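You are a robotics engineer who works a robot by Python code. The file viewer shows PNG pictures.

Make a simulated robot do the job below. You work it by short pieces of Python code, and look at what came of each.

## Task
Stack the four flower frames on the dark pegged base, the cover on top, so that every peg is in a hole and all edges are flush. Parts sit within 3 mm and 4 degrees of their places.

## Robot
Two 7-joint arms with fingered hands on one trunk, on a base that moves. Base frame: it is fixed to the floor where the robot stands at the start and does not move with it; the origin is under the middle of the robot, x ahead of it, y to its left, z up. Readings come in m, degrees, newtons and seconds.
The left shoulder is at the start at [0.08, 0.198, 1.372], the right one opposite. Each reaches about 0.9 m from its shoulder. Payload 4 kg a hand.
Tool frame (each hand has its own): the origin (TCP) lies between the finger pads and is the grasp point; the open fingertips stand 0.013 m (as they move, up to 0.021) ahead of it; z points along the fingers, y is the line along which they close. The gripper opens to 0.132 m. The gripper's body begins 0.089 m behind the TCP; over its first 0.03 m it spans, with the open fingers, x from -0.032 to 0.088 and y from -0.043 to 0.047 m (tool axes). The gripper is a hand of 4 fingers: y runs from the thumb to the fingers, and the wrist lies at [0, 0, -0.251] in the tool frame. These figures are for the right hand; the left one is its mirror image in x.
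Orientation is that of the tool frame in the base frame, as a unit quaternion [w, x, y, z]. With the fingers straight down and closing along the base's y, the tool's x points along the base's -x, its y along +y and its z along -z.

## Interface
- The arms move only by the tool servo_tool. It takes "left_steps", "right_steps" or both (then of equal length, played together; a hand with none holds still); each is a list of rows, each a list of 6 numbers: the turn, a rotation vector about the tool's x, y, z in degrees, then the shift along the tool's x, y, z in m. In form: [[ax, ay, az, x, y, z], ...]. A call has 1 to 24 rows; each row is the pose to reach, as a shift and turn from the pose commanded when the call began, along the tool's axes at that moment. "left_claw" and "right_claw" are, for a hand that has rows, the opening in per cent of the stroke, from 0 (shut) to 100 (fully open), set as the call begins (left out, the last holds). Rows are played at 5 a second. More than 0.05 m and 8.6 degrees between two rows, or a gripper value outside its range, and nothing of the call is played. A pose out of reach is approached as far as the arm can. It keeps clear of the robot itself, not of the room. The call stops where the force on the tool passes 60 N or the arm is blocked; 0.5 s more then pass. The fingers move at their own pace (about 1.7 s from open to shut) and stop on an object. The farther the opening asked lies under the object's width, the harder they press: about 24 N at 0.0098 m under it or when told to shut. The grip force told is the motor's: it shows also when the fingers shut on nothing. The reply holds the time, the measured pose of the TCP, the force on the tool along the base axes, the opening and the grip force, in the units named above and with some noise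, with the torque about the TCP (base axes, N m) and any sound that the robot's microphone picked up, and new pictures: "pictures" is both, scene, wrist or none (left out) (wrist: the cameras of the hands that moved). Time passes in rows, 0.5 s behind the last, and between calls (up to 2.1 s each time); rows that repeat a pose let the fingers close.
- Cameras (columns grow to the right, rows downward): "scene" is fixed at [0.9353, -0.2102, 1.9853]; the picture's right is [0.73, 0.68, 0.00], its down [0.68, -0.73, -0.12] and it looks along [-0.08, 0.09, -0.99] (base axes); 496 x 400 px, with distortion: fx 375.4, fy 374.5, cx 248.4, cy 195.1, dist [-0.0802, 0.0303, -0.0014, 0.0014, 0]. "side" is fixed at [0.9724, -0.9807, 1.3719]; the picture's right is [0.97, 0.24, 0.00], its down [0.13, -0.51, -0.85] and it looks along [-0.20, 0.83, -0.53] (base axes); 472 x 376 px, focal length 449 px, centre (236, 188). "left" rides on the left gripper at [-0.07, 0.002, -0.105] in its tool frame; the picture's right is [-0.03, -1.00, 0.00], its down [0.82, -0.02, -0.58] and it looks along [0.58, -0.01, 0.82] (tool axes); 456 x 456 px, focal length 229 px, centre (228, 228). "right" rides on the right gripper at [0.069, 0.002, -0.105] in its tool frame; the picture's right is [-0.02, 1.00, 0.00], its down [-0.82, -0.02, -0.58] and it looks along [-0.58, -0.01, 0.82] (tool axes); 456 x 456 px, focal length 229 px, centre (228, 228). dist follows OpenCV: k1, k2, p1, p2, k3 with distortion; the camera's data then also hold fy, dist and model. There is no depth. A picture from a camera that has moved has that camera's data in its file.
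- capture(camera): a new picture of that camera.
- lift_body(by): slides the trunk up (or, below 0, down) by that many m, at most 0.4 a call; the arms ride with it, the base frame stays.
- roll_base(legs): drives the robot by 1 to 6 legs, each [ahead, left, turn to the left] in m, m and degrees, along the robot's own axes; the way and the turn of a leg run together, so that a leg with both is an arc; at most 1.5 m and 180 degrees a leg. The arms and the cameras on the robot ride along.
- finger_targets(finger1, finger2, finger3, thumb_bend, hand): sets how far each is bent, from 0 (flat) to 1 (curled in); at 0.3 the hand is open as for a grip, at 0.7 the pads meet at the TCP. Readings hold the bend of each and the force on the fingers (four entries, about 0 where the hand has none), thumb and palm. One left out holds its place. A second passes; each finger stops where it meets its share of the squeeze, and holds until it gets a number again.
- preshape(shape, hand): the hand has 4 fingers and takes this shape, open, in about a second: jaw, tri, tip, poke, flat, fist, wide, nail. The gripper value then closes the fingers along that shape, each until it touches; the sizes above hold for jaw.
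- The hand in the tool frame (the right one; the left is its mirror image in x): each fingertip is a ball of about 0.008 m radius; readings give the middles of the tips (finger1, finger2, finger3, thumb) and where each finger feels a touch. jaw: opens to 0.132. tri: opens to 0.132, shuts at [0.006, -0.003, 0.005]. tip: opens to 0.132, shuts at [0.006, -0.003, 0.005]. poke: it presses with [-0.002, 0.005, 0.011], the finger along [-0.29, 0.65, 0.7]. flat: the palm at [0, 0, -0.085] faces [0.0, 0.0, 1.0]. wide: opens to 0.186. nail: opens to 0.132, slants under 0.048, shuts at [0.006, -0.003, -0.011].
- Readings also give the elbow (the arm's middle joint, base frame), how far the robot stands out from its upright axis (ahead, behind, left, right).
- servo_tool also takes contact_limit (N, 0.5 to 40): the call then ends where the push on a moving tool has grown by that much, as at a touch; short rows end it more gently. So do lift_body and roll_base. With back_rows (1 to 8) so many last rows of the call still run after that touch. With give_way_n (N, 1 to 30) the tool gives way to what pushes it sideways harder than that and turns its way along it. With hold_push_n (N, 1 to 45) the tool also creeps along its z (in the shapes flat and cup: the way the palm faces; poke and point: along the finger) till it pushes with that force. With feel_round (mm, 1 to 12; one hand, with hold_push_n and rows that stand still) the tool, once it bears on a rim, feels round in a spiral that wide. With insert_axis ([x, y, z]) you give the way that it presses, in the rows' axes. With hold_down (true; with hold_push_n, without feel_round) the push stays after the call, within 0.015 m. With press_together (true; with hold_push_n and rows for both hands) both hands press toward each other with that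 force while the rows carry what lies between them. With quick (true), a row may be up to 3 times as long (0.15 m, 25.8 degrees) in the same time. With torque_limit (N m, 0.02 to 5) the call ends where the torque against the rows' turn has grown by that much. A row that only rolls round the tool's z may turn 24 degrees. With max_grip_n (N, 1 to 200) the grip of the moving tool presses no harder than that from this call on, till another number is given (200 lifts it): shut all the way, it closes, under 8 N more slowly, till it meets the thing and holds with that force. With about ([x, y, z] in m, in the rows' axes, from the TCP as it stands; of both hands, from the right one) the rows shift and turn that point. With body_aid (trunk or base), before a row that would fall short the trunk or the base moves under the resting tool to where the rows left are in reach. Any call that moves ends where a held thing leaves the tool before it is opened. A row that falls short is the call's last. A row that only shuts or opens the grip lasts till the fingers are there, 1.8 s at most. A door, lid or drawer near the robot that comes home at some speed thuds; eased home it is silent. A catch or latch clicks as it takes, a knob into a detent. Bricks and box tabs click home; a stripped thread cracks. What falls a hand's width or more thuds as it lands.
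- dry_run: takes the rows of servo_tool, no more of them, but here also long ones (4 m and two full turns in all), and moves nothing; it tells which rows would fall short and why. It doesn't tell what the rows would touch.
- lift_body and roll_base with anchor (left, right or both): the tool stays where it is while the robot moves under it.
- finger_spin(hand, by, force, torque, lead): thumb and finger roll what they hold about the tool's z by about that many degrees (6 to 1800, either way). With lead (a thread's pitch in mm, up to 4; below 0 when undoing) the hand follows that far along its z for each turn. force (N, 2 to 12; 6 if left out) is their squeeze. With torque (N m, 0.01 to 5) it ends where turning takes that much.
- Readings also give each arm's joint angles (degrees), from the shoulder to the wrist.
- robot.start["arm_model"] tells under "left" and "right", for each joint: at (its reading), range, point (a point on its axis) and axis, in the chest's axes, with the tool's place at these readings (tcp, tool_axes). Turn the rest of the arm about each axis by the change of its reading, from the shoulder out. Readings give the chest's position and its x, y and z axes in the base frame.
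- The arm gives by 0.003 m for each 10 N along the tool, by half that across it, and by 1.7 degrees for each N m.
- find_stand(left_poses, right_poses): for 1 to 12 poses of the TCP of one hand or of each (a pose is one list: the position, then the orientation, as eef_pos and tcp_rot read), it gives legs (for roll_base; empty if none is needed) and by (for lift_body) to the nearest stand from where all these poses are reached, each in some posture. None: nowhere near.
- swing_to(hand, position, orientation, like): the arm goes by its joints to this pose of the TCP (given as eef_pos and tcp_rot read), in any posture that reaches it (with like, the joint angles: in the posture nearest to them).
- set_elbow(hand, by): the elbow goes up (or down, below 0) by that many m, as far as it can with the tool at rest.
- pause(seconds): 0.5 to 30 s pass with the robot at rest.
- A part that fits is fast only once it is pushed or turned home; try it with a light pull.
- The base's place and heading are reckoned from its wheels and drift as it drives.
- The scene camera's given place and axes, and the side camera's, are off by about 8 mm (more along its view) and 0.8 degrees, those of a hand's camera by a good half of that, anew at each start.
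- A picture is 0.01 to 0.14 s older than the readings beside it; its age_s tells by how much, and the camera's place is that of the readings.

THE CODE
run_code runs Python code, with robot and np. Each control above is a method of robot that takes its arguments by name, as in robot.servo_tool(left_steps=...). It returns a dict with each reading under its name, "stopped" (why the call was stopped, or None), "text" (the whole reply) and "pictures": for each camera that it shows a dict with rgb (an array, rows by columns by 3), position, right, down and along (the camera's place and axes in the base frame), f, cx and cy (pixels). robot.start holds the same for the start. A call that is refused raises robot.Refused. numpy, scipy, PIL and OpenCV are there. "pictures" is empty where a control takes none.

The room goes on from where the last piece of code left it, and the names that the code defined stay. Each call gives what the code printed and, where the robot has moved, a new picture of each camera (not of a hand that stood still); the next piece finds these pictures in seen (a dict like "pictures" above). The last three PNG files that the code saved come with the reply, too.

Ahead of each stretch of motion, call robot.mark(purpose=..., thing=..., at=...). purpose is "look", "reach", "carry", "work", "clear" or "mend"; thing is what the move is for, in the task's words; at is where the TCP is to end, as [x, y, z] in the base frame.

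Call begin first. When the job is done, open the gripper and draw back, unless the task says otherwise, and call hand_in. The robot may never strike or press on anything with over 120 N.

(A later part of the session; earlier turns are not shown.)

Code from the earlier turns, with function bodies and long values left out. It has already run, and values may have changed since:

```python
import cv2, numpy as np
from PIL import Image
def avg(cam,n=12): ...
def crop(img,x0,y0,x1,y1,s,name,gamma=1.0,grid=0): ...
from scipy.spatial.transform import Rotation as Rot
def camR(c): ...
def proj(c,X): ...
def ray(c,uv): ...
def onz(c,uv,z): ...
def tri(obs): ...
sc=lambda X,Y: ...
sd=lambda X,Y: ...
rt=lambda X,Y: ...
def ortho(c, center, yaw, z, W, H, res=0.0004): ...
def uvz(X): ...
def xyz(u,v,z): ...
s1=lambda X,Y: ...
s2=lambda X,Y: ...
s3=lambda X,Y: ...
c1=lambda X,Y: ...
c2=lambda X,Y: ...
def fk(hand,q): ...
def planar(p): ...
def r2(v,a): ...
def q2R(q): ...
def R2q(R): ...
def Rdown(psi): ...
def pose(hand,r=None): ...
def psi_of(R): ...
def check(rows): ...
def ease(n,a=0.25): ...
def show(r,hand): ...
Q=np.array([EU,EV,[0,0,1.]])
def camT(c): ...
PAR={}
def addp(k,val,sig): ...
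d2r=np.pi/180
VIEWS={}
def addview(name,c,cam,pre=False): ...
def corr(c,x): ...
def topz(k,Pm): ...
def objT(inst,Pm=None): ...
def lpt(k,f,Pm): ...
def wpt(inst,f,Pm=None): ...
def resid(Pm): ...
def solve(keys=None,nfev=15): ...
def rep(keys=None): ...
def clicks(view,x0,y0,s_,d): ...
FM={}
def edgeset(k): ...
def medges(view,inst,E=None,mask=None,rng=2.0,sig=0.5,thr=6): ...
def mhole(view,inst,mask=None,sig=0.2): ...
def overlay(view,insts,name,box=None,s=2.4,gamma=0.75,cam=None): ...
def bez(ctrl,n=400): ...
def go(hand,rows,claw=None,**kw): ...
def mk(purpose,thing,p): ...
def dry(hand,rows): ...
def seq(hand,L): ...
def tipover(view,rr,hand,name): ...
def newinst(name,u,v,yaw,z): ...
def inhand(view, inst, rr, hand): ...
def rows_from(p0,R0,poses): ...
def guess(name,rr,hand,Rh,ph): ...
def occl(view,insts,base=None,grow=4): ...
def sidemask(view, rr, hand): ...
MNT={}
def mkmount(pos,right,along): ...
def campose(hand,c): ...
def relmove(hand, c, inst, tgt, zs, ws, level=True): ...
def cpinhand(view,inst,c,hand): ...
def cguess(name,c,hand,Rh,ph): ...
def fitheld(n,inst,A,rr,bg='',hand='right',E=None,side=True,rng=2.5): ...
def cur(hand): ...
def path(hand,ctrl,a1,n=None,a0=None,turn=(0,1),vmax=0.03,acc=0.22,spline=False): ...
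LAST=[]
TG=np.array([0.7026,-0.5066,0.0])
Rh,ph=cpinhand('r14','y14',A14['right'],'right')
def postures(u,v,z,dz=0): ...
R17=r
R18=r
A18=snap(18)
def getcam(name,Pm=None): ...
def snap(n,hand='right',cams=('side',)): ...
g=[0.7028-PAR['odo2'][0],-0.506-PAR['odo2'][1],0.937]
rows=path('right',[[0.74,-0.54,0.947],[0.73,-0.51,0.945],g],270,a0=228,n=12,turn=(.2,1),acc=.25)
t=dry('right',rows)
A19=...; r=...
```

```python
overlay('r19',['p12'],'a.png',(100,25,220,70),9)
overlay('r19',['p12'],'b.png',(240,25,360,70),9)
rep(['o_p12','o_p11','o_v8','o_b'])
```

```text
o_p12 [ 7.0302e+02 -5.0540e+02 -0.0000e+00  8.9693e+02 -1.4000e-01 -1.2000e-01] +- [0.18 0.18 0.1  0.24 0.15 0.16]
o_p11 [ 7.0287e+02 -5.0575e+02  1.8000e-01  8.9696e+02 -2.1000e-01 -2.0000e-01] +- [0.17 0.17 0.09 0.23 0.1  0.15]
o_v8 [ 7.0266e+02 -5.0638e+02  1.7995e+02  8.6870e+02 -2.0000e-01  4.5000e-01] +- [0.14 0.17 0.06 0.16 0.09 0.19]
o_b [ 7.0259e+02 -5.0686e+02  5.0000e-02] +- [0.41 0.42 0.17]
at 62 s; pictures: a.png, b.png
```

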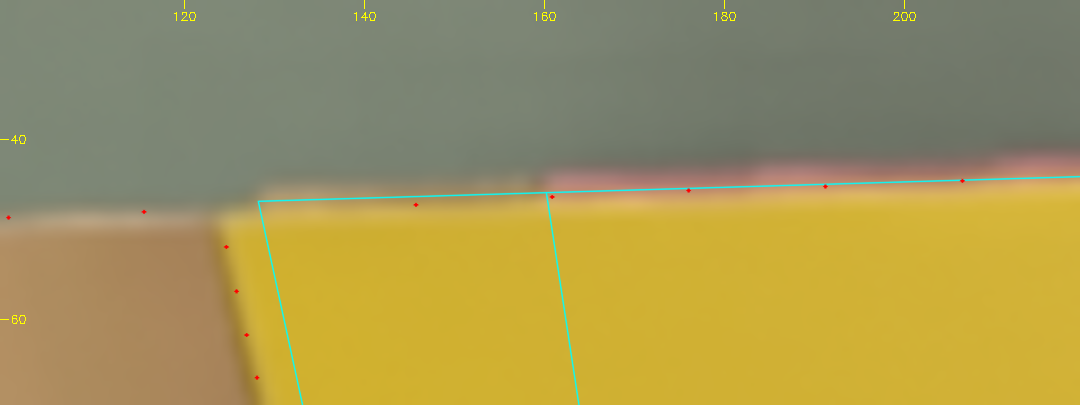

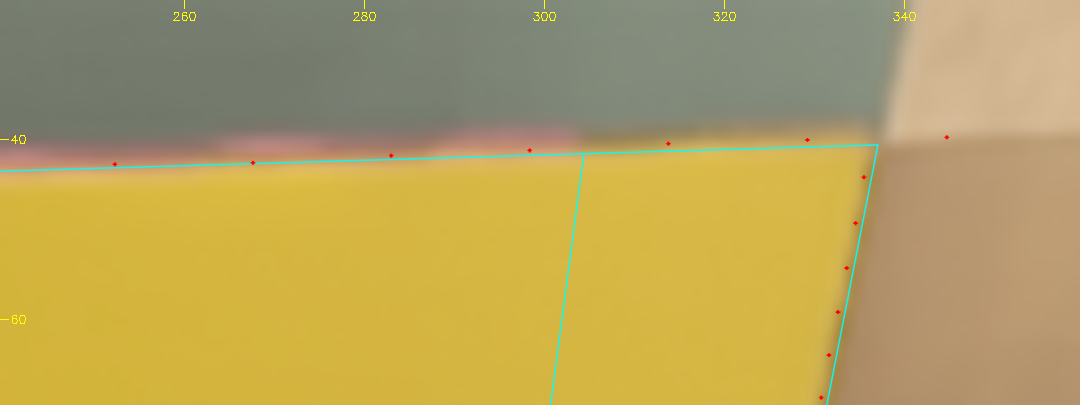

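```python
TG=np.array([0.7030,-0.5062,0.0])
def relmove(hand,c,inst,tgt,zs,ws,level=True,odo='odo2'):
    p,R=campose(hand,c); pT=uvz(p);RT=Q@R
    Ro,to=objT(inst); yaw=PAR['o_'+inst][2]
    dy=(tgt[2]-yaw+np.pi/2)%np.pi-np.pi/2
    Rt=Rot.from_rotvec([0,0,yaw+dy]).as_matrix()
    dR=Rot.from_matrix(Rt@Ro.T).as_rotvec() if level else np.array([0,0,dy])
    print('corr mm',((np.array(tgt[:2])-to[:2])*1000).round(2),'deg',np.degrees(dR).round(2),'top z',to[2].round(4))
    poses=[]
    for z,w in zip(zs,ws):
        Rw=Rot.from_rotvec(dR*w).as_matrix(); t=np.array([*(to[:2]+w*(np.array(tgt[:2])-to[:2])),z])
        poses.append((Q.T@(t+Rw@(pT-to)),Q.T@Rw@RT))
    return rows_from(p,R,poses)
zs=0.9448-np.array([.001,.003,.005,.008,.011,.014,.017,.019,.021,.0225,.024,.025])
rows=relmove('right',A19['right'],'y19',TG,zs,[.5,.9]+[1]*10)
r=go('right',rows,contact_limit=9)
R20=r;A20=snap(20);cguess('y20',A20['right'],'right',Rh,ph);PAR['o_y20'][:3]+=PAR['odo2'];rep(['o_y20'])
fitheld(20,'y20',A20,R20,['o'])
overlay('side20',['y20'],'b.png',(190,140,300,270),8)
```

```text
corr mm [-1.18 -3.55] deg [-0.24  0.21 -0.29] top z 0.9448
t 64.8 stopped stopped in row 12 (right hand): the force on the tool changed by as much as was asked; the commanded pose now lies on the row's line, as far along as the tool got | uvz [ 0.7006 -0.5044  0.918 ] psi-16 -90.06 tilt [ 0.07 -0.48] F [0.4, -0.5, -0.6] M [0.01, -0.03, -0.03] w 0.0962 gf 24.2
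  q [-2.7, -48.7, 71.4, 82.7, 130.2, 133.5, -46.9] chest [0.4206, -0.208, 1.3748] tips [[0.0175, 0.0564, 0.0052], [-0.0176, 0.0557, 0.0051], [-0.0181, -0.0571, 0.0055], [0.0179, -0.0564, 0.0062]] ff [22.4, 22.9, 23.2, 0.0, 21.9, 0.0]
  > right joints allow a turn about the tool's z of: [240.0, -130.0]
  > stops so far: 2
  > stopped in row 12 (right hand): the force on the tool changed by as much as was asked; the commanded pose now lies on the row's line, as far along as the tool got
o_y20 [ 7.0165e+02 -5.0591e+02 -1.7967e+02  9.2470e+02 -0.0000e+00 -1.6000e-01] +- [0. 0. 0. 0. 0. 0.]
rms 0.61 n 5973
rms 0.61 n 6033
o_y20 [ 7.0231e+02 -5.0598e+02 -1.7970e+02  9.2474e+02 -1.0000e-01  2.2000e-01] +- [0.24 0.44 0.1  0.32 0.11 0.19]
v_r20 [-0.75  0.02  0.04  0.02 -0.06 -0.01] +- [0.27 0.29 0.47 0.09 0.09 0.09]
at 65 s; pictures: scene, right, side, b.png
```

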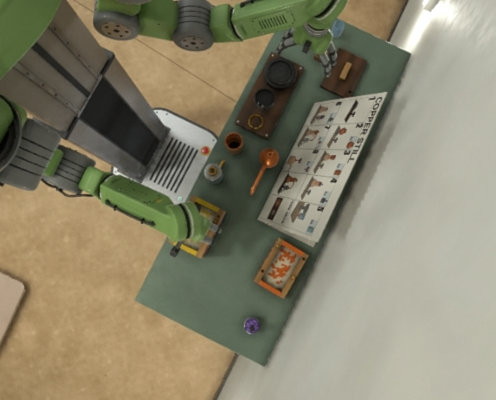

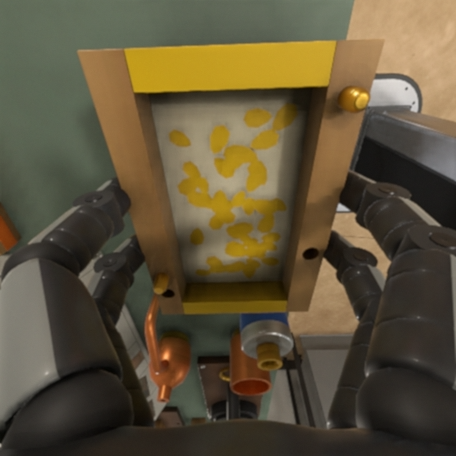

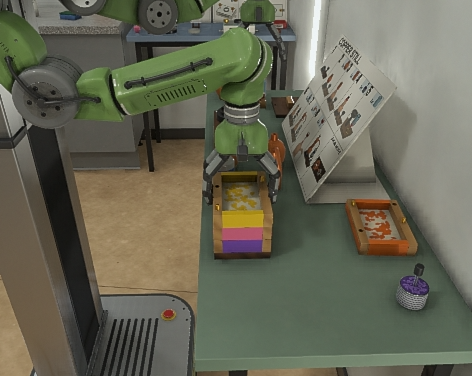

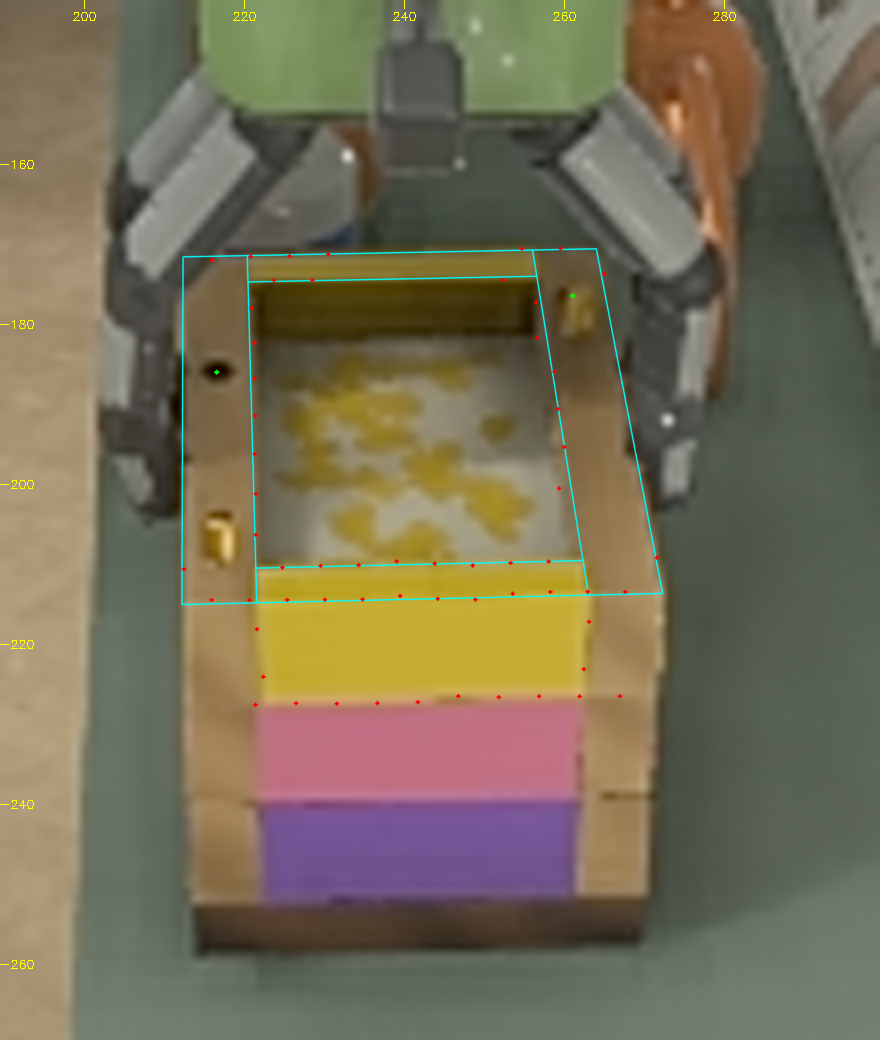

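```python
Sc=avg('scene',6);addview('scene20',Sc,'scene')
c=getcam('scene20');cs=getcam('side0')
for k,(a,b_) in {'board_near_low':((618,526),(766,504)),'board_near_top':((763,580),(991,218)),'board_far_low':((755,247),(704,313)),'board_far_top':((929,221),(856,86)),'tank top':((510,410),(556,383)),'head':((649,369),(686,336)),'gauge':((775,122),(651,234))}.items():
    X,e=tri([(c,s1(*a)),(cs,s2(*b_))]);print(k,X.round(3),e)
p=uvz(cur('right')[0]);w=p+[0,0,.251]
def orthoT(c,cen,z,W,H,res):
    return ortho(c,cen,0,z,W,H,res)
im=np.clip(orthoT(c,w,w[2]-.02,.4,.3,.0004),0,255).astype(np.uint8).copy()
for d in np.arange(-.15,.151,.05):
    y=int((.15-d)/.0004);cv2.line(im,(0,y),(999,y),(255,255,0),1);x=int((.2+d)/.0004);cv2.line(im,(x,0),(x,749),(255,255,0),1)
Image.fromarray(im).save('a.png')
```

```text
board_near_low [ 0.85  -0.405  0.832] [array([0.3, 0.2]), array([-0.5, -0.1])]
board_near_top [ 1.001 -0.403  1.088] [array([-0.2, -0.2]), array([ 0.3, -0. ])]
board_far_low [0.848 0.014 0.827] [array([0.2, 0.2]), array([-0.3, -0. ])]
board_far_top [0.998 0.015 1.089] [array([-0.3, -0.2]), array([0.3, 0. ])]
tank top [ 0.67  -0.343  0.921] [array([-0.2, -0.1]), array([0.2, 0. ])]
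head [ 0.798 -0.22   0.907] [array([0.1, 0. ]), array([-0.1, -0. ])]
gauge [0.797 0.166 0.87 ] [array([-0.1, -0.1]), array([0.1, 0. ])]
at 65 s; pictures: a.png
```

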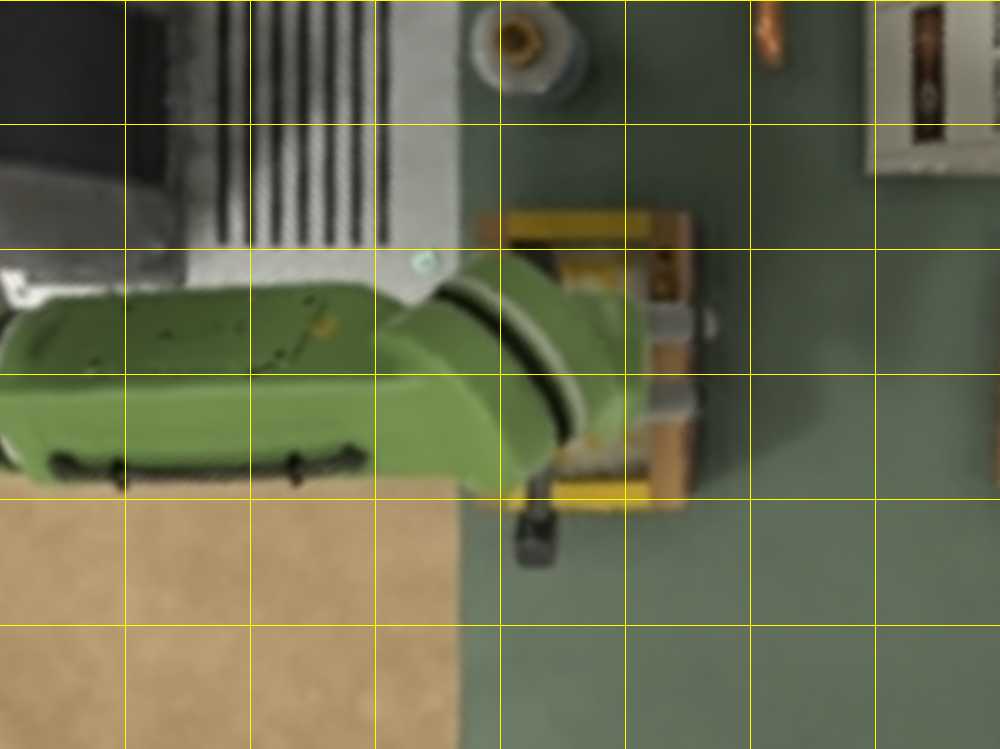

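```python
p=uvz(cur('right')[0])
mk('clear','yellow flower frame',p)
r=go('right',[[0]*6],claw=89)
R21=r;A21=snap(21);cguess('y21',A21['right'],'right',Rh,ph);PAR['o_y21'][:3]+=PAR['odo2']
fitheld(21,'y21',A21,R21,['o'])
o=PAR['o_o']-PAR['odo2'];p=uvz(cur('right')[0]);g=[o[0]-.001,o[1],0.877];H=0.982
rows=path('right',[[p[0],p[1],H-.008],[p[0],p[1],H],[p[0],p[1],H],[.84,-.515,H+.01],[g[0],g[1],H-.01],[g[0],g[1],H-.03],[g[0],g[1],0.93],g],-90+o[2]/d2r,a0=-90,n=18,acc=.3)
print(np.round(LAST,3));t=dry('right',rows);print(check(rows),t)
print(dry('right',seq('right',[(p[0],p[1],H,-90),(.85,-.51,H,-92),(*g,-94),(g[0],g[1],.843,-94)])))
```

```text
t 66.2 stopped None | uvz [ 0.7012 -0.5047  0.9164] psi-16 -90.06 tilt [-0.02 -0.41] F [-0.3, 0.1, 0.8] M [-0.03, -0.01, -0.01] w 0.1173 gf 0.1
  q [-2.6, -48.8, 71.4, 82.7, 130.2, 133.5, -47.0] chest [0.4206, -0.208, 1.3749] tips [[0.0185, 0.0665, 0.0058], [-0.0181, 0.0677, 0.0047], [-0.0178, -0.0676, 0.005], [0.018, -0.0679, 0.0048]] ff [0.1, 0.0, 0.0, 0.0, 0.0, 0.1]
  > right joints allow a turn about the tool's z of: [240.0, -130.0]
  > stops so far: 2
rms 0.61 n 6194
rms 0.61 n 6264
o_y21 [ 7.0181e+02 -5.0569e+02 -1.7960e+02  9.2427e+02 -1.6000e-01  2.3000e-01] +- [0.22 0.44 0.1  0.32 0.11 0.19]
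v_r21 [-0.41  0.54 -0.19 -0.02 -0.01 -0.02] +- [0.26 0.29 0.47 0.09 0.09 0.09]
[[  0.701  -0.505   0.918 -90.107]
 [  0.701  -0.505   0.927 -90.199]
 [  0.701  -0.505   0.941 -90.352]
 [  0.704  -0.505   0.961 -90.567]
 [  0.724  -0.506   0.975 -90.843]
 [  0.754  -0.507   0.979 -91.168]
 [  0.785  -0.507   0.98  -91.499]
 [  0.816  -0.508   0.978 -91.83 ]
 [  0.846  -0.508   0.976 -92.16 ]
 [  0.877  -0.508   0.972 -92.491]
 [  0.907  -0.507   0.967 -92.821]
 [  0.936  -0.507   0.958 -93.152]
 [  0.963  -0.506   0.944 -93.477]
 [  0.975  -0.505   0.922 -93.753]
 [  0.978  -0.505   0.902 -93.967]
 [  0.978  -0.505   0.888 -94.119]
 [  0.978  -0.505   0.88  -94.211]
 [  0.978  -0.505   0.877 -94.241]]
(18, np.float64(0.0307), np.float64(0.33)) every row is in reach
every row is in reach
at 66 s; pictures: scene, right, side
```

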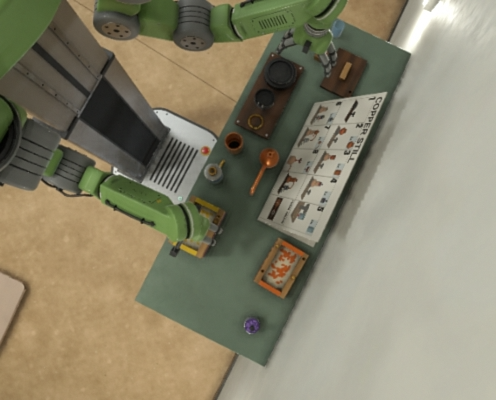

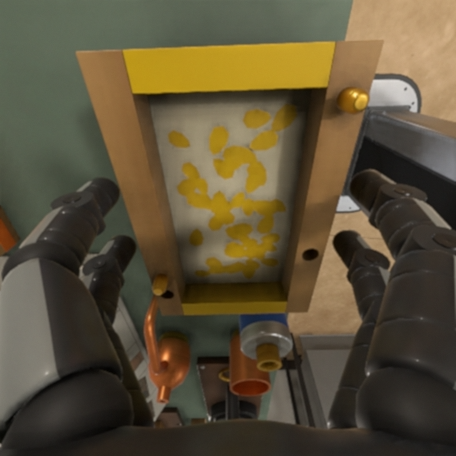

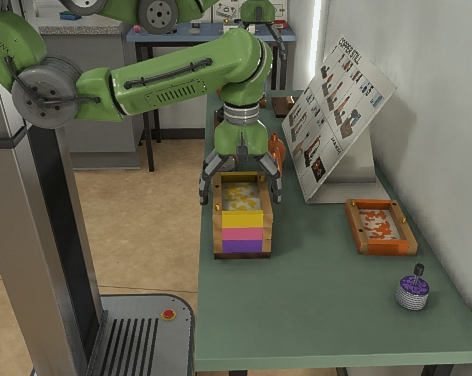

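```python
mk('reach','orange flower frame',[g[0],g[1],0.845])
r=go('right',rows)
R22=r;A22=snap(22)
print(uvz(cur('right')[0])-g)
for it in range(2):
    medges('r22','o',mask=FM['r90'],rng=3.5 if it==0 else 2);mhole('r22','o',FM['r90']);solve(['v_r22','odo2'])
rep(['v_r22','odo2'])
overlay('r22',['o','y21'],'a.png')
crop(A22['side']['rgb'],260,40,472,300,4,'b.png',.8)
```

```text
t 70.2 stopped None | uvz [ 0.9794 -0.5055  0.8778] psi-16 -94.14 tilt [ 0.19 -0.31] F [0.7, -0.2, 0.4] M [-0.01, 0.0, -0.01] w 0.1175 gf 0.1
  q [-1.3, 30.4, 26.7, 32.7, 144.7, 109.0, -29.9] chest [0.4228, -0.2077, 1.3753] tips [[0.0185, 0.0665, 0.0058], [-0.0181, 0.0677, 0.0047], [-0.0178, -0.0676, 0.005], [0.018, -0.0679, 0.0048]] ff [0.1, 0.0, 0.0, 0.0, 0.0, 0.0]
  > right joints allow a turn about the tool's z of: [200.0, -150.0]
  > stops so far: 2
[-4.97921193e-05 -2.04109305e-03  9.35633050e-04]
rms 0.61 n 6431
rms 0.61 n 6431
v_r22 [-1.19  1.1  -0.09 -0.05 -0.11  0.07] +- [0.22 0.22 0.12 0.07 0.08 0.06]
odo2 [-0.67 -0.72  3.05] +- [0.03 0.02 0.3 ]
at 70 s; pictures: scene, right, side, a.png, b.png
```

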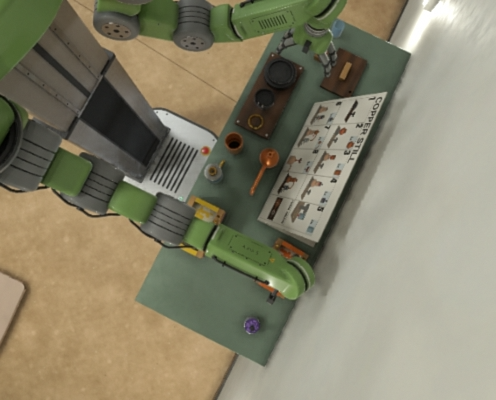

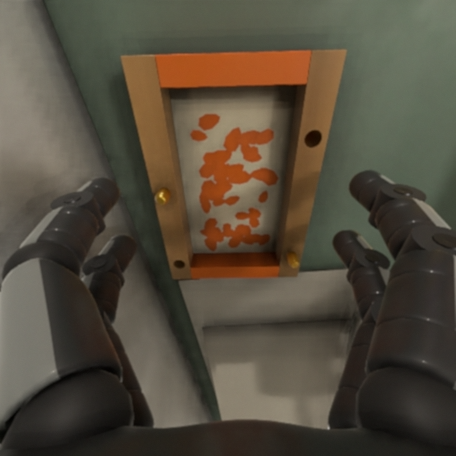

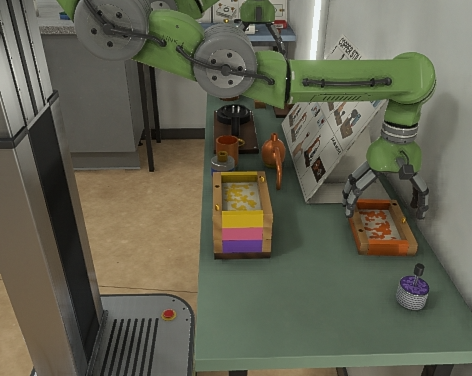

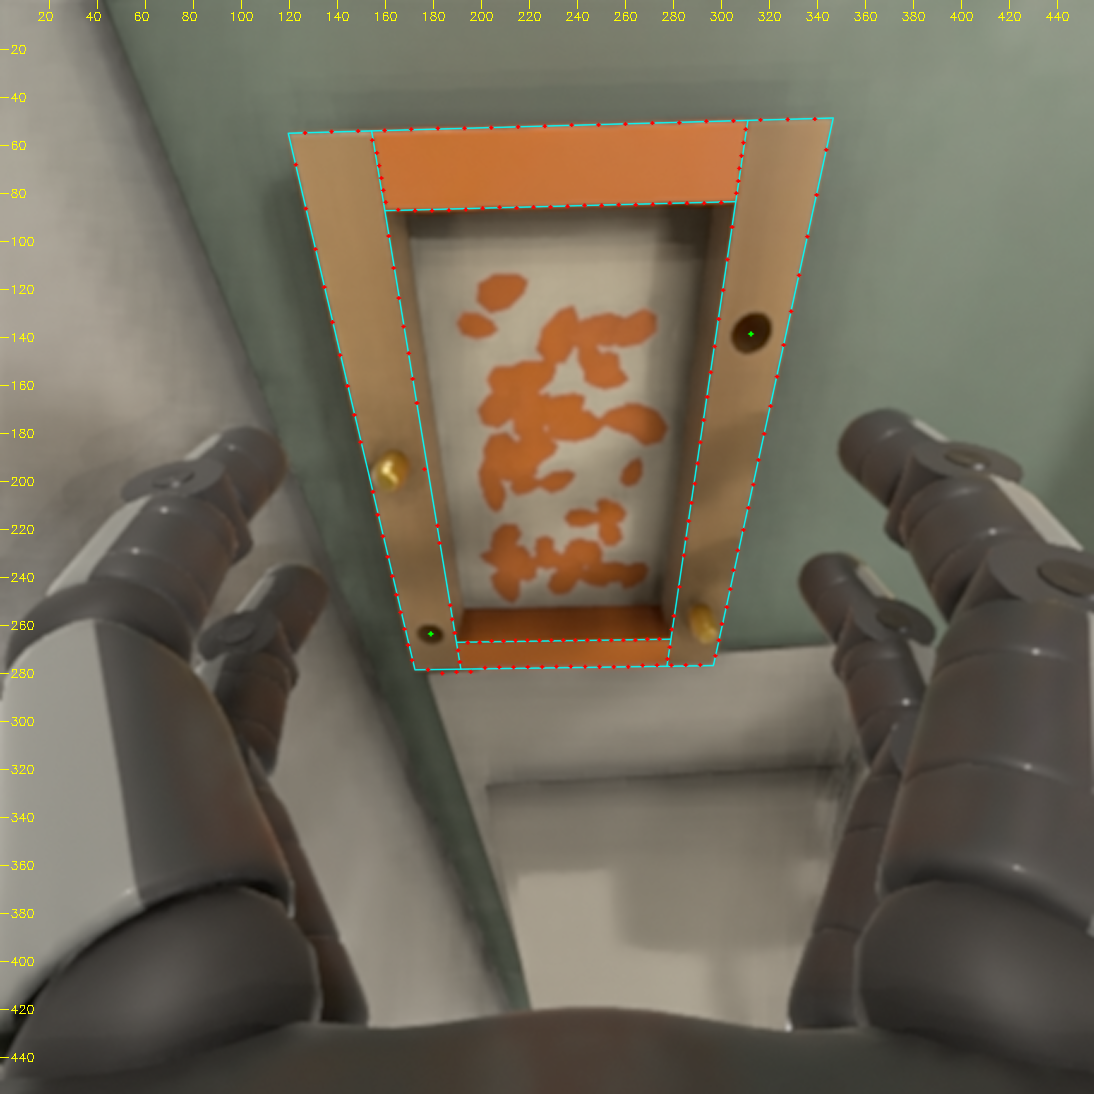

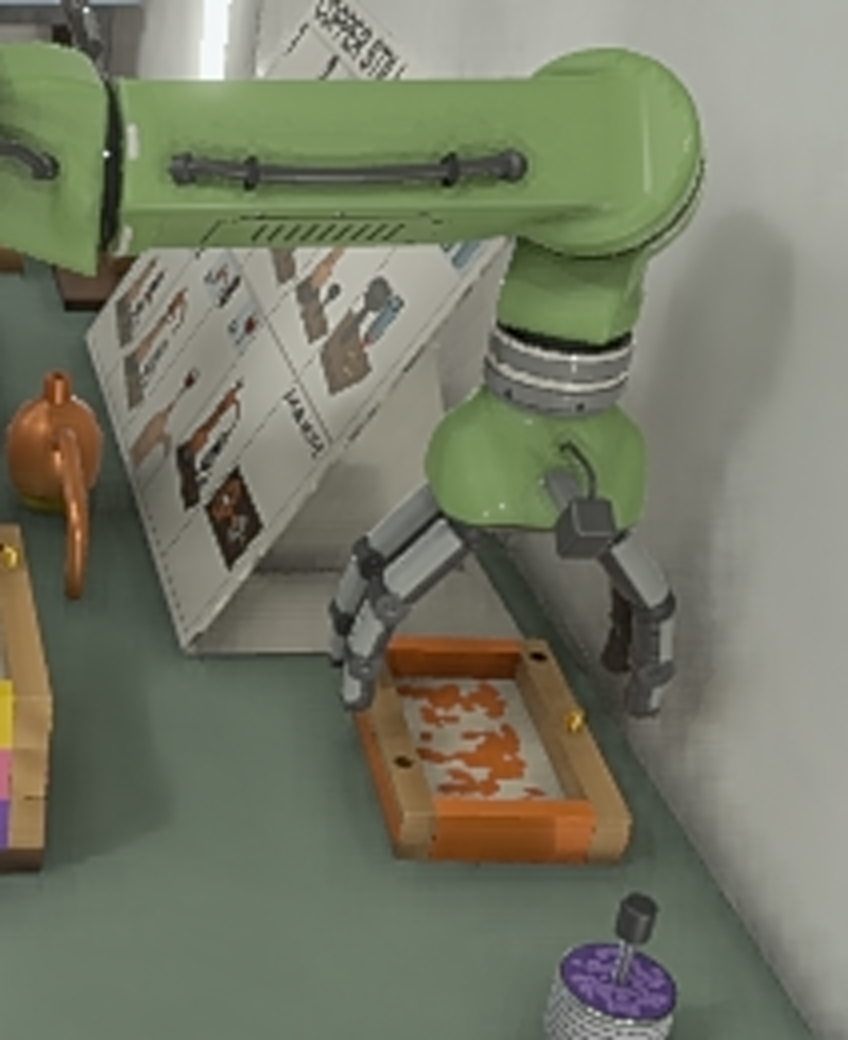

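```python
def truetcp(view,hand):
    V=VIEWS[view]; c=getcam(view); c0=V['c']; c1_=corr(c0,PAR['c_'+hand])
    Rr=camR(c).T@camR(c1_); mp,mR=MNT[hand]; R=camR(c0).T@mR; p=c0['position']-R@mp
    return Rr@(p-c1_['position'])+c['position'],Rr@R
pt,Rt=truetcp('r22','right');pc,Rc=cur('right');off=pt-uvz(pc);dyaw=psi_of(Rt)-(psi_of(Rc)-16);print(pt,off,dyaw)
o=PAR['o_o'];g=np.array([o[0],o[1],0.845])-off
rows=path('right',[[g[0],g[1],0.87],[g[0],g[1],0.86],g],-90+o[2]/d2r-dyaw,a0=-90,n=6,turn=(0,.5),acc=.25)
r=go('right',rows,contact_limit=5)
print(uvz(cur('right')[0])-g)
if r['stopped'] is None:
    r=go('right',[[0]*6],claw=0)
    if 0.09<r['right_grip_width']<0.106:
        p=uvz(cur('right')[0])
        mk('carry','orange flower frame',[TG[0],TG[1],0.945])
        rows=path('right',[[p[0],p[1],0.88],[p[0]-.005,p[1]-.01,0.93],[0.925,-0.525,0.972]],-94,a0=-94,n=9,acc=.35)
        r=go('right',rows)
        R23=r;A23=snap(23)
        g=[0.703,-0.5055,0.965]
        rows=path('right',[[0.84,-0.53,0.985],[0.74,-0.508,0.98],g],-270,a0=-94,n=24,acc=.1);print(check(rows),dry('right',rows))
```

```text
[ 0.97866161 -0.50604119  0.87868994] [0.00085406 0.00093356 0.0007543 ] 0.05312726997500761
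t 72.2 stopped None | uvz [ 0.9786 -0.5044  0.8438] psi-16 -94.55 tilt [-0.12  0.4 ] F [0.6, -0.2, 0.0] M [-0.02, 0.02, 0.02] w 0.1175 gf 0.0
  q [-1.1, 33.8, 19.6, 30.8, 148.9, 101.3, -25.9] chest [0.423, -0.2077, 1.3753] tips [[0.0185, 0.0665, 0.0058], [-0.0181, 0.0677, 0.0047], [-0.0178, -0.0676, 0.005], [0.018, -0.0679, 0.0048]] ff [0.0, 0.0, 0.0, 0.1, 0.0, 0.0]
  > right joints allow a turn about the tool's z of: [200.0, -150.0]
  > stops so far: 2
[0.00125052 0.0009085  0.00099268]
t 73.7 stopped None | uvz [ 0.9782 -0.5045  0.8436] psi-16 -94.55 tilt [-0.12  0.4 ] F [-0.4, -0.3, 0.3] M [-0.05, -0.01, 0.0] w 0.0985 gf 24.4
  q [-1.1, 33.7, 19.7, 30.8, 148.9, 101.3, -25.9] chest [0.4228, -0.2077, 1.3752] tips [[0.0171, 0.0559, 0.0053], [-0.0178, 0.0562, 0.0054], [-0.018, -0.0574, 0.0042], [0.0182, -0.0565, 0.006]] ff [20.8, 21.0, 22.1, 0.0, 19.4, 0.0]
  > right joints allow a turn about the tool's z of: [200.0, -150.0]
  > stops so far: 2
t 75.8 stopped None | uvz [ 0.9257 -0.5249  0.9709] psi-16 -93.82 tilt [ 0.5  -0.11] F [-0.2, 0.2, -1.9] M [0.01, 0.02, 0.02] w 0.0964 gf 23.6
  q [0.7, 8.7, 55.6, 42.8, 128.9, 135.7, -48.2] chest [0.4228, -0.2079, 1.3752] tips [[0.0171, 0.0559, 0.0053], [-0.0177, 0.0568, 0.005], [-0.018, -0.0574, 0.0042], [0.0182, -0.0565, 0.006]] ff [21.7, 21.7, 22.5, 0.0, 20.7, 0.1]
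  > right joints allow a turn about the tool's z of: [240.0, -130.0]
  > stops so far: 2
(24, np.float64(0.0103), np.float64(8.16)) every row is in reach
at 76 s; pictures: scene, right, side
```

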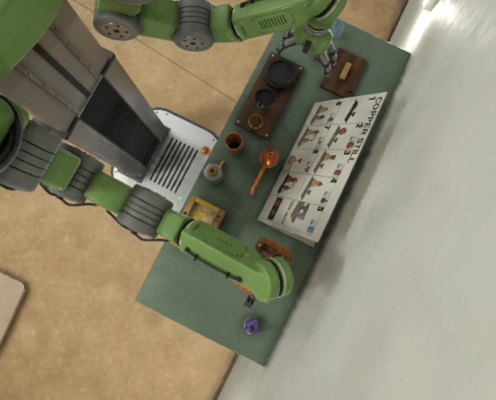

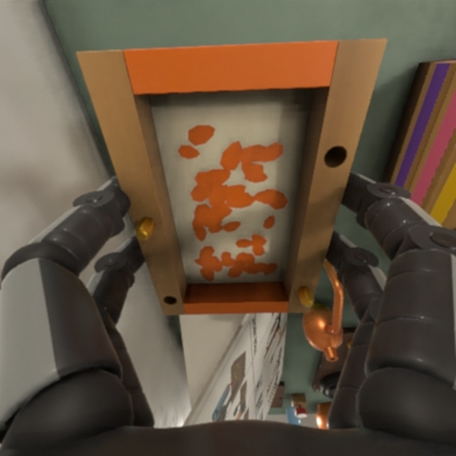

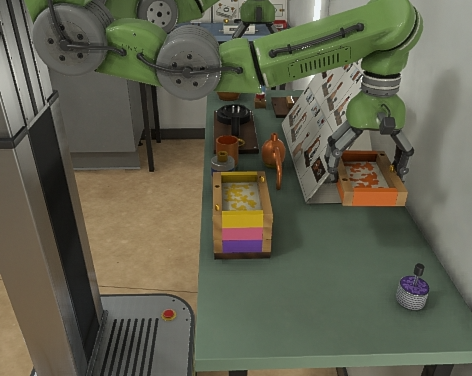

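```python
cguess('o23',A23['right'],'right',Rh@Rot.from_rotvec([0,0,np.pi]).as_matrix(),ph*np.array([0,0,1]));PAR['o_o23'][:3]+=PAR['odo2'];rep(['o_o23'])
fitheld(23,'o23',A23,R23,[],rng=5)
Rh,ph=cpinhand('r23','o23',A23['right'],'right');print(ph,Rh[:,2])
r=go('right',rows)
R24=r;A24=snap(24);cguess('o24',A24['right'],'right',Rh,ph);PAR['o_o24'][:3]+=PAR['odo2'];rep(['o_o24'])
fitheld(24,'o24',A24,R24,[])
overlay('r24',['o24','y21'],'a.png');overlay('side24',['o24','y21'],'b.png',(190,130,300,270),8)
```

```text
o_o23 [ 9.2251e+02 -5.2561e+02 -3.2700e+00  9.7767e+02  1.3000e-01 -3.0000e-01] +- [0. 0. 0. 0. 0. 0.]
rms 0.61 n 6590
rms 0.6 n 6649
o_o23 [ 9.2410e+02 -5.2549e+02 -3.0800e+00  9.7927e+02 -5.0000e-02 -7.2000e-01] +- [0.29 0.43 0.1  0.29 0.11 0.18]
v_r23 [-1.24  0.44 -0.55  0.   -0.1   0.  ] +- [0.3  0.29 0.45 0.09 0.09 0.1 ]
[ 0.00046285 -0.00010304 -0.00877517] [ 0.00258436  0.00524198 -0.99998292]
t 81.0 stopped None | uvz [ 0.7037 -0.5031  0.9685] psi-16 90.26 tilt [-0.23 -0.11] F [-0.3, 0.5, -2.8] M [-0.02, -0.01, 0.03] w 0.0967 gf 24.3
  q [-2.5, -40.2, 63.8, 94.4, 104.8, 164.9, 106.8] chest [0.4222, -0.207, 1.3764] tips [[0.0171, 0.0559, 0.0053], [-0.0177, 0.0568, 0.005], [-0.018, -0.0574, 0.0042], [0.0182, -0.0565, 0.006]] ff [21.6, 21.7, 22.6, 0.0, 20.7, 0.0]
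  > right joints allow a turn about the tool's z of: [60.0, -300.0]
  > stops so far: 2
o_o24 [ 7.0245e+02 -5.0502e+02 -1.7909e+02  9.7742e+02  1.6000e-01 -7.2000e-01] +- [0. 0. 0. 0. 0. 0.]
rms 0.6 n 6808
rms 0.6 n 6870
o_o24 [ 7.0261e+02 -5.0506e+02 -1.7908e+02  9.7729e+02  2.0000e-01 -6.6000e-01] +- [0.24 0.48 0.1  0.31 0.11 0.18]
v_r24 [ 0.16  0.07 -0.03  0.03  0.04 -0.01] +- [0.29 0.49 0.21 0.09 0.09 0.1 ]
at 81 s; pictures: scene, right, side, a.png, b.png
```

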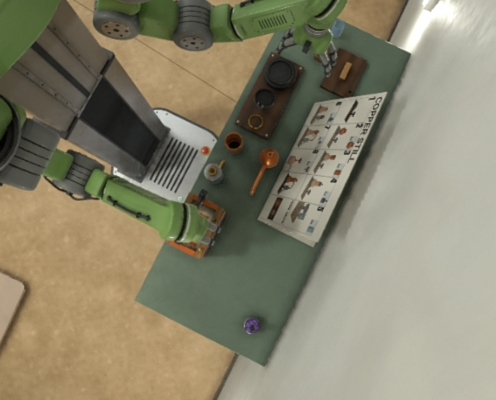

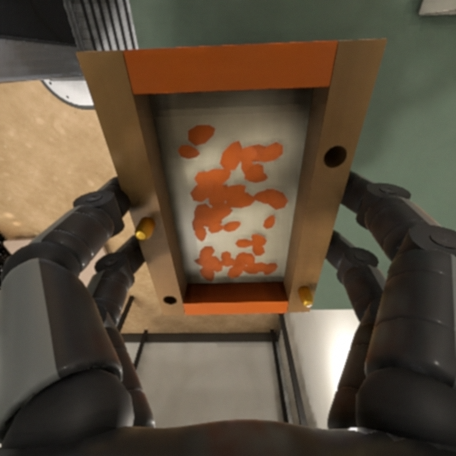

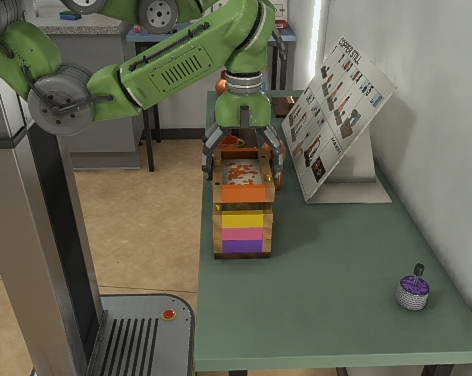

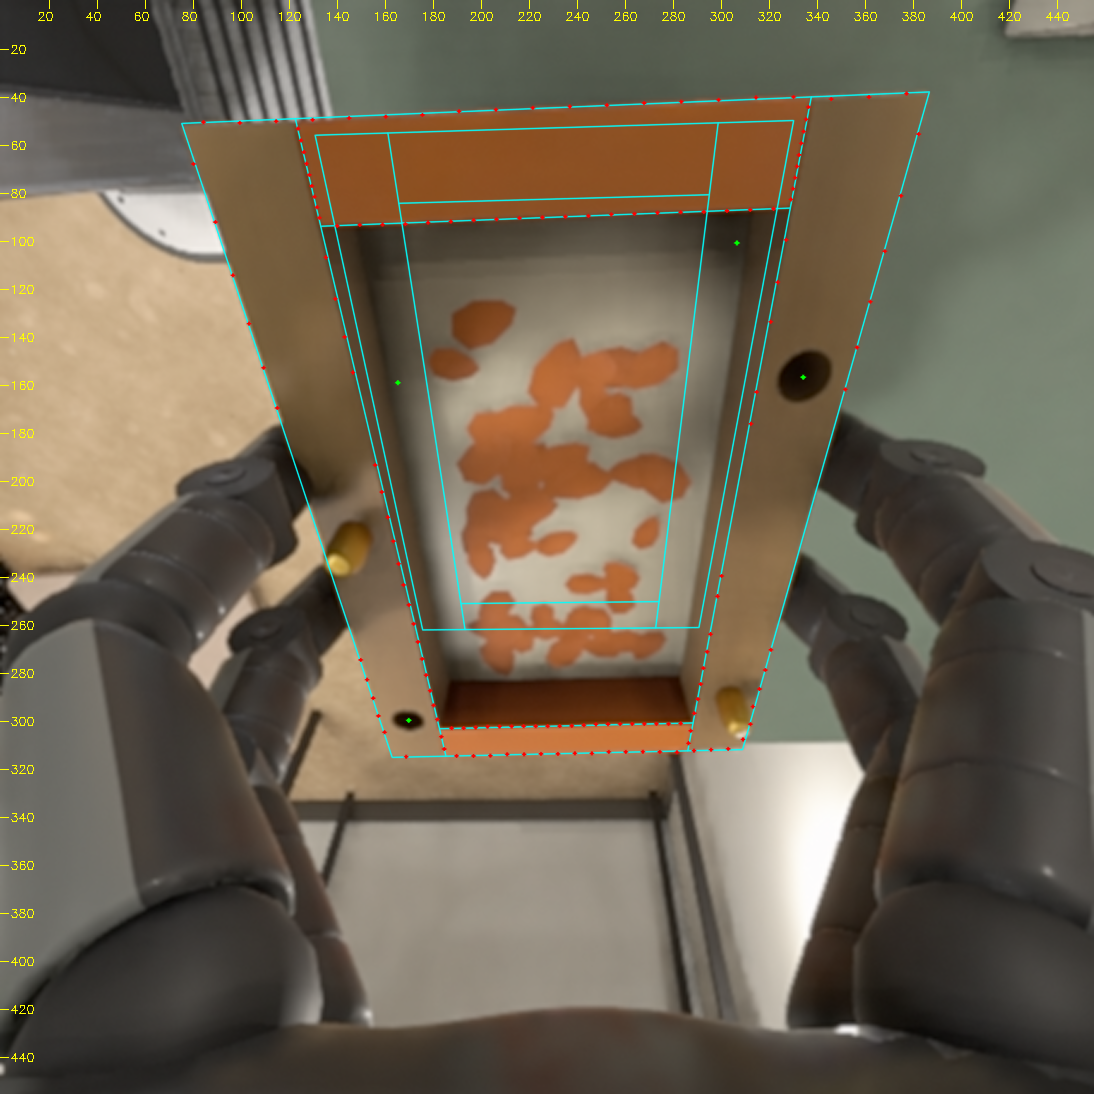

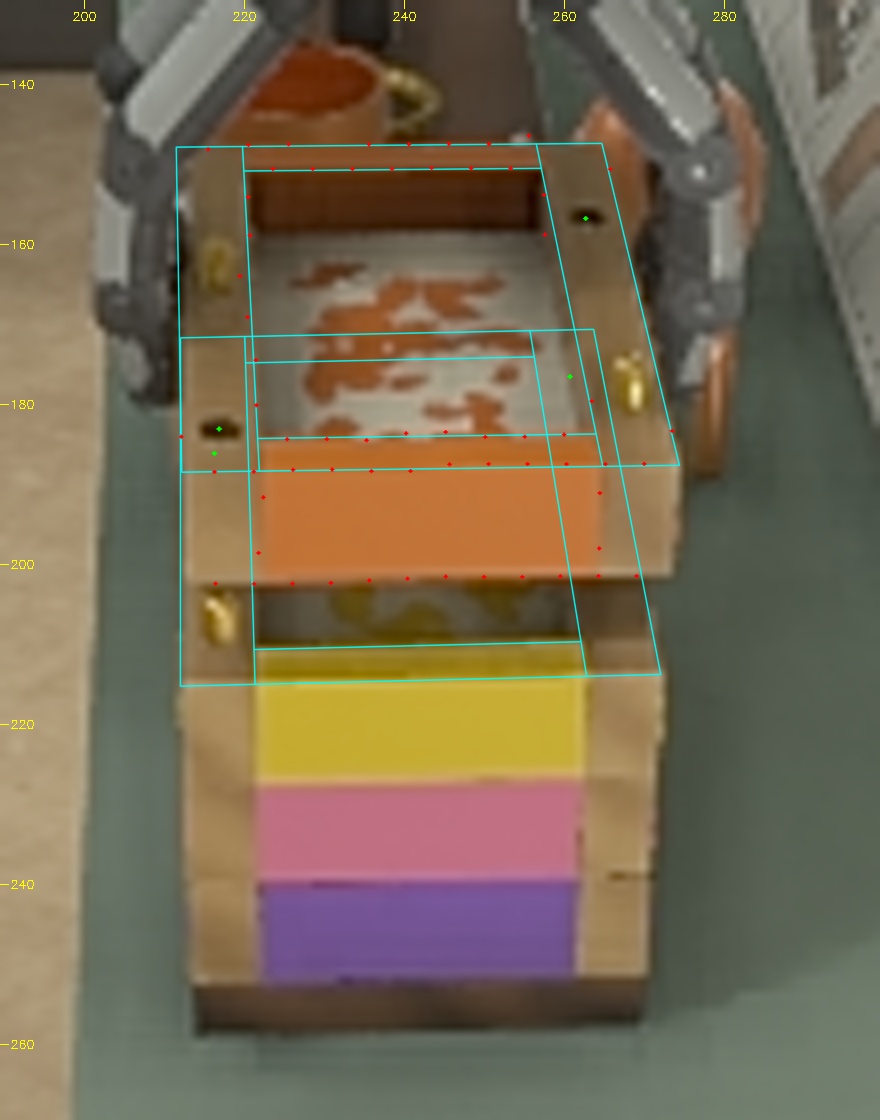

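```python
TG=np.array([0.7021,-0.5059,0.2*d2r])
zs=0.9773-np.array([.003,.007,.010,.013,.016,.019,.022,.024,.026,.0275,.029,.030])
rows=relmove('right',A24['right'],'o24',TG,zs,[.5,.9]+[1]*10)
r=go('right',rows,contact_limit=9)
R25=r;A25=snap(25);cguess('o25',A25['right'],'right',Rh,ph);PAR['o_o25'][:3]+=PAR['odo2'];rep(['o_o25'])
fitheld(25,'o25',A25,R25,[])
overlay('side25',['o25'],'b.png',(190,130,300,270),8)
```

```text
corr mm [-0.51 -0.84] deg [ 0.21 -0.66 -0.72] top z 0.9773
t 83.8 stopped stopped in row 12 (right hand): the force on the tool changed by as much as was asked; the commanded pose now lies on the row's line, as far along as the tool got | uvz [ 0.702  -0.5056  0.9435] psi-16 89.11 tilt [0.16 0.02] F [-0.7, -0.1, -0.9] M [-0.02, 0.16, -0.01] w 0.0963 gf 23.8
  q [-2.1, -36.4, 53.9, 98.1, 113.9, 155.0, 116.6] chest [0.4205, -0.2074, 1.3806] tips [[0.0171, 0.0559, 0.0053], [-0.018, 0.0561, 0.0051], [-0.018, -0.0574, 0.0042], [0.0182, -0.0565, 0.006]] ff [22.1, 22.2, 23.3, 0.0, 21.3, 0.0]
  > right joints allow a turn about the tool's z of: [60.0, -310.0]
  > stops so far: 2
  > stopped in row 12 (right hand): the force on the tool changed by as much as was asked; the commanded pose now lies on the row's line, as far along as the tool got
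o_o25 [ 7.0297e+02 -5.0729e+02  1.7973e+02  9.5330e+02  1.7000e-01 -4.0000e-02] +- [0. 0. 0. 0. 0. 0.]
rms 0.6 n 7029
rms 0.6 n 7087
o_o25 [ 7.0308e+02 -5.0725e+02  1.7976e+02  9.5343e+02  1.5000e-01 -7.0000e-02] +- [0.24 0.47 0.1  0.33 0.11 0.18]
v_r25 [ 0.22 -0.   -0.22 -0.02  0.03 -0.01] +- [0.29 0.49 0.21 0.09 0.09 0.1 ]
at 84 s; pictures: scene, right, side, b.png
```

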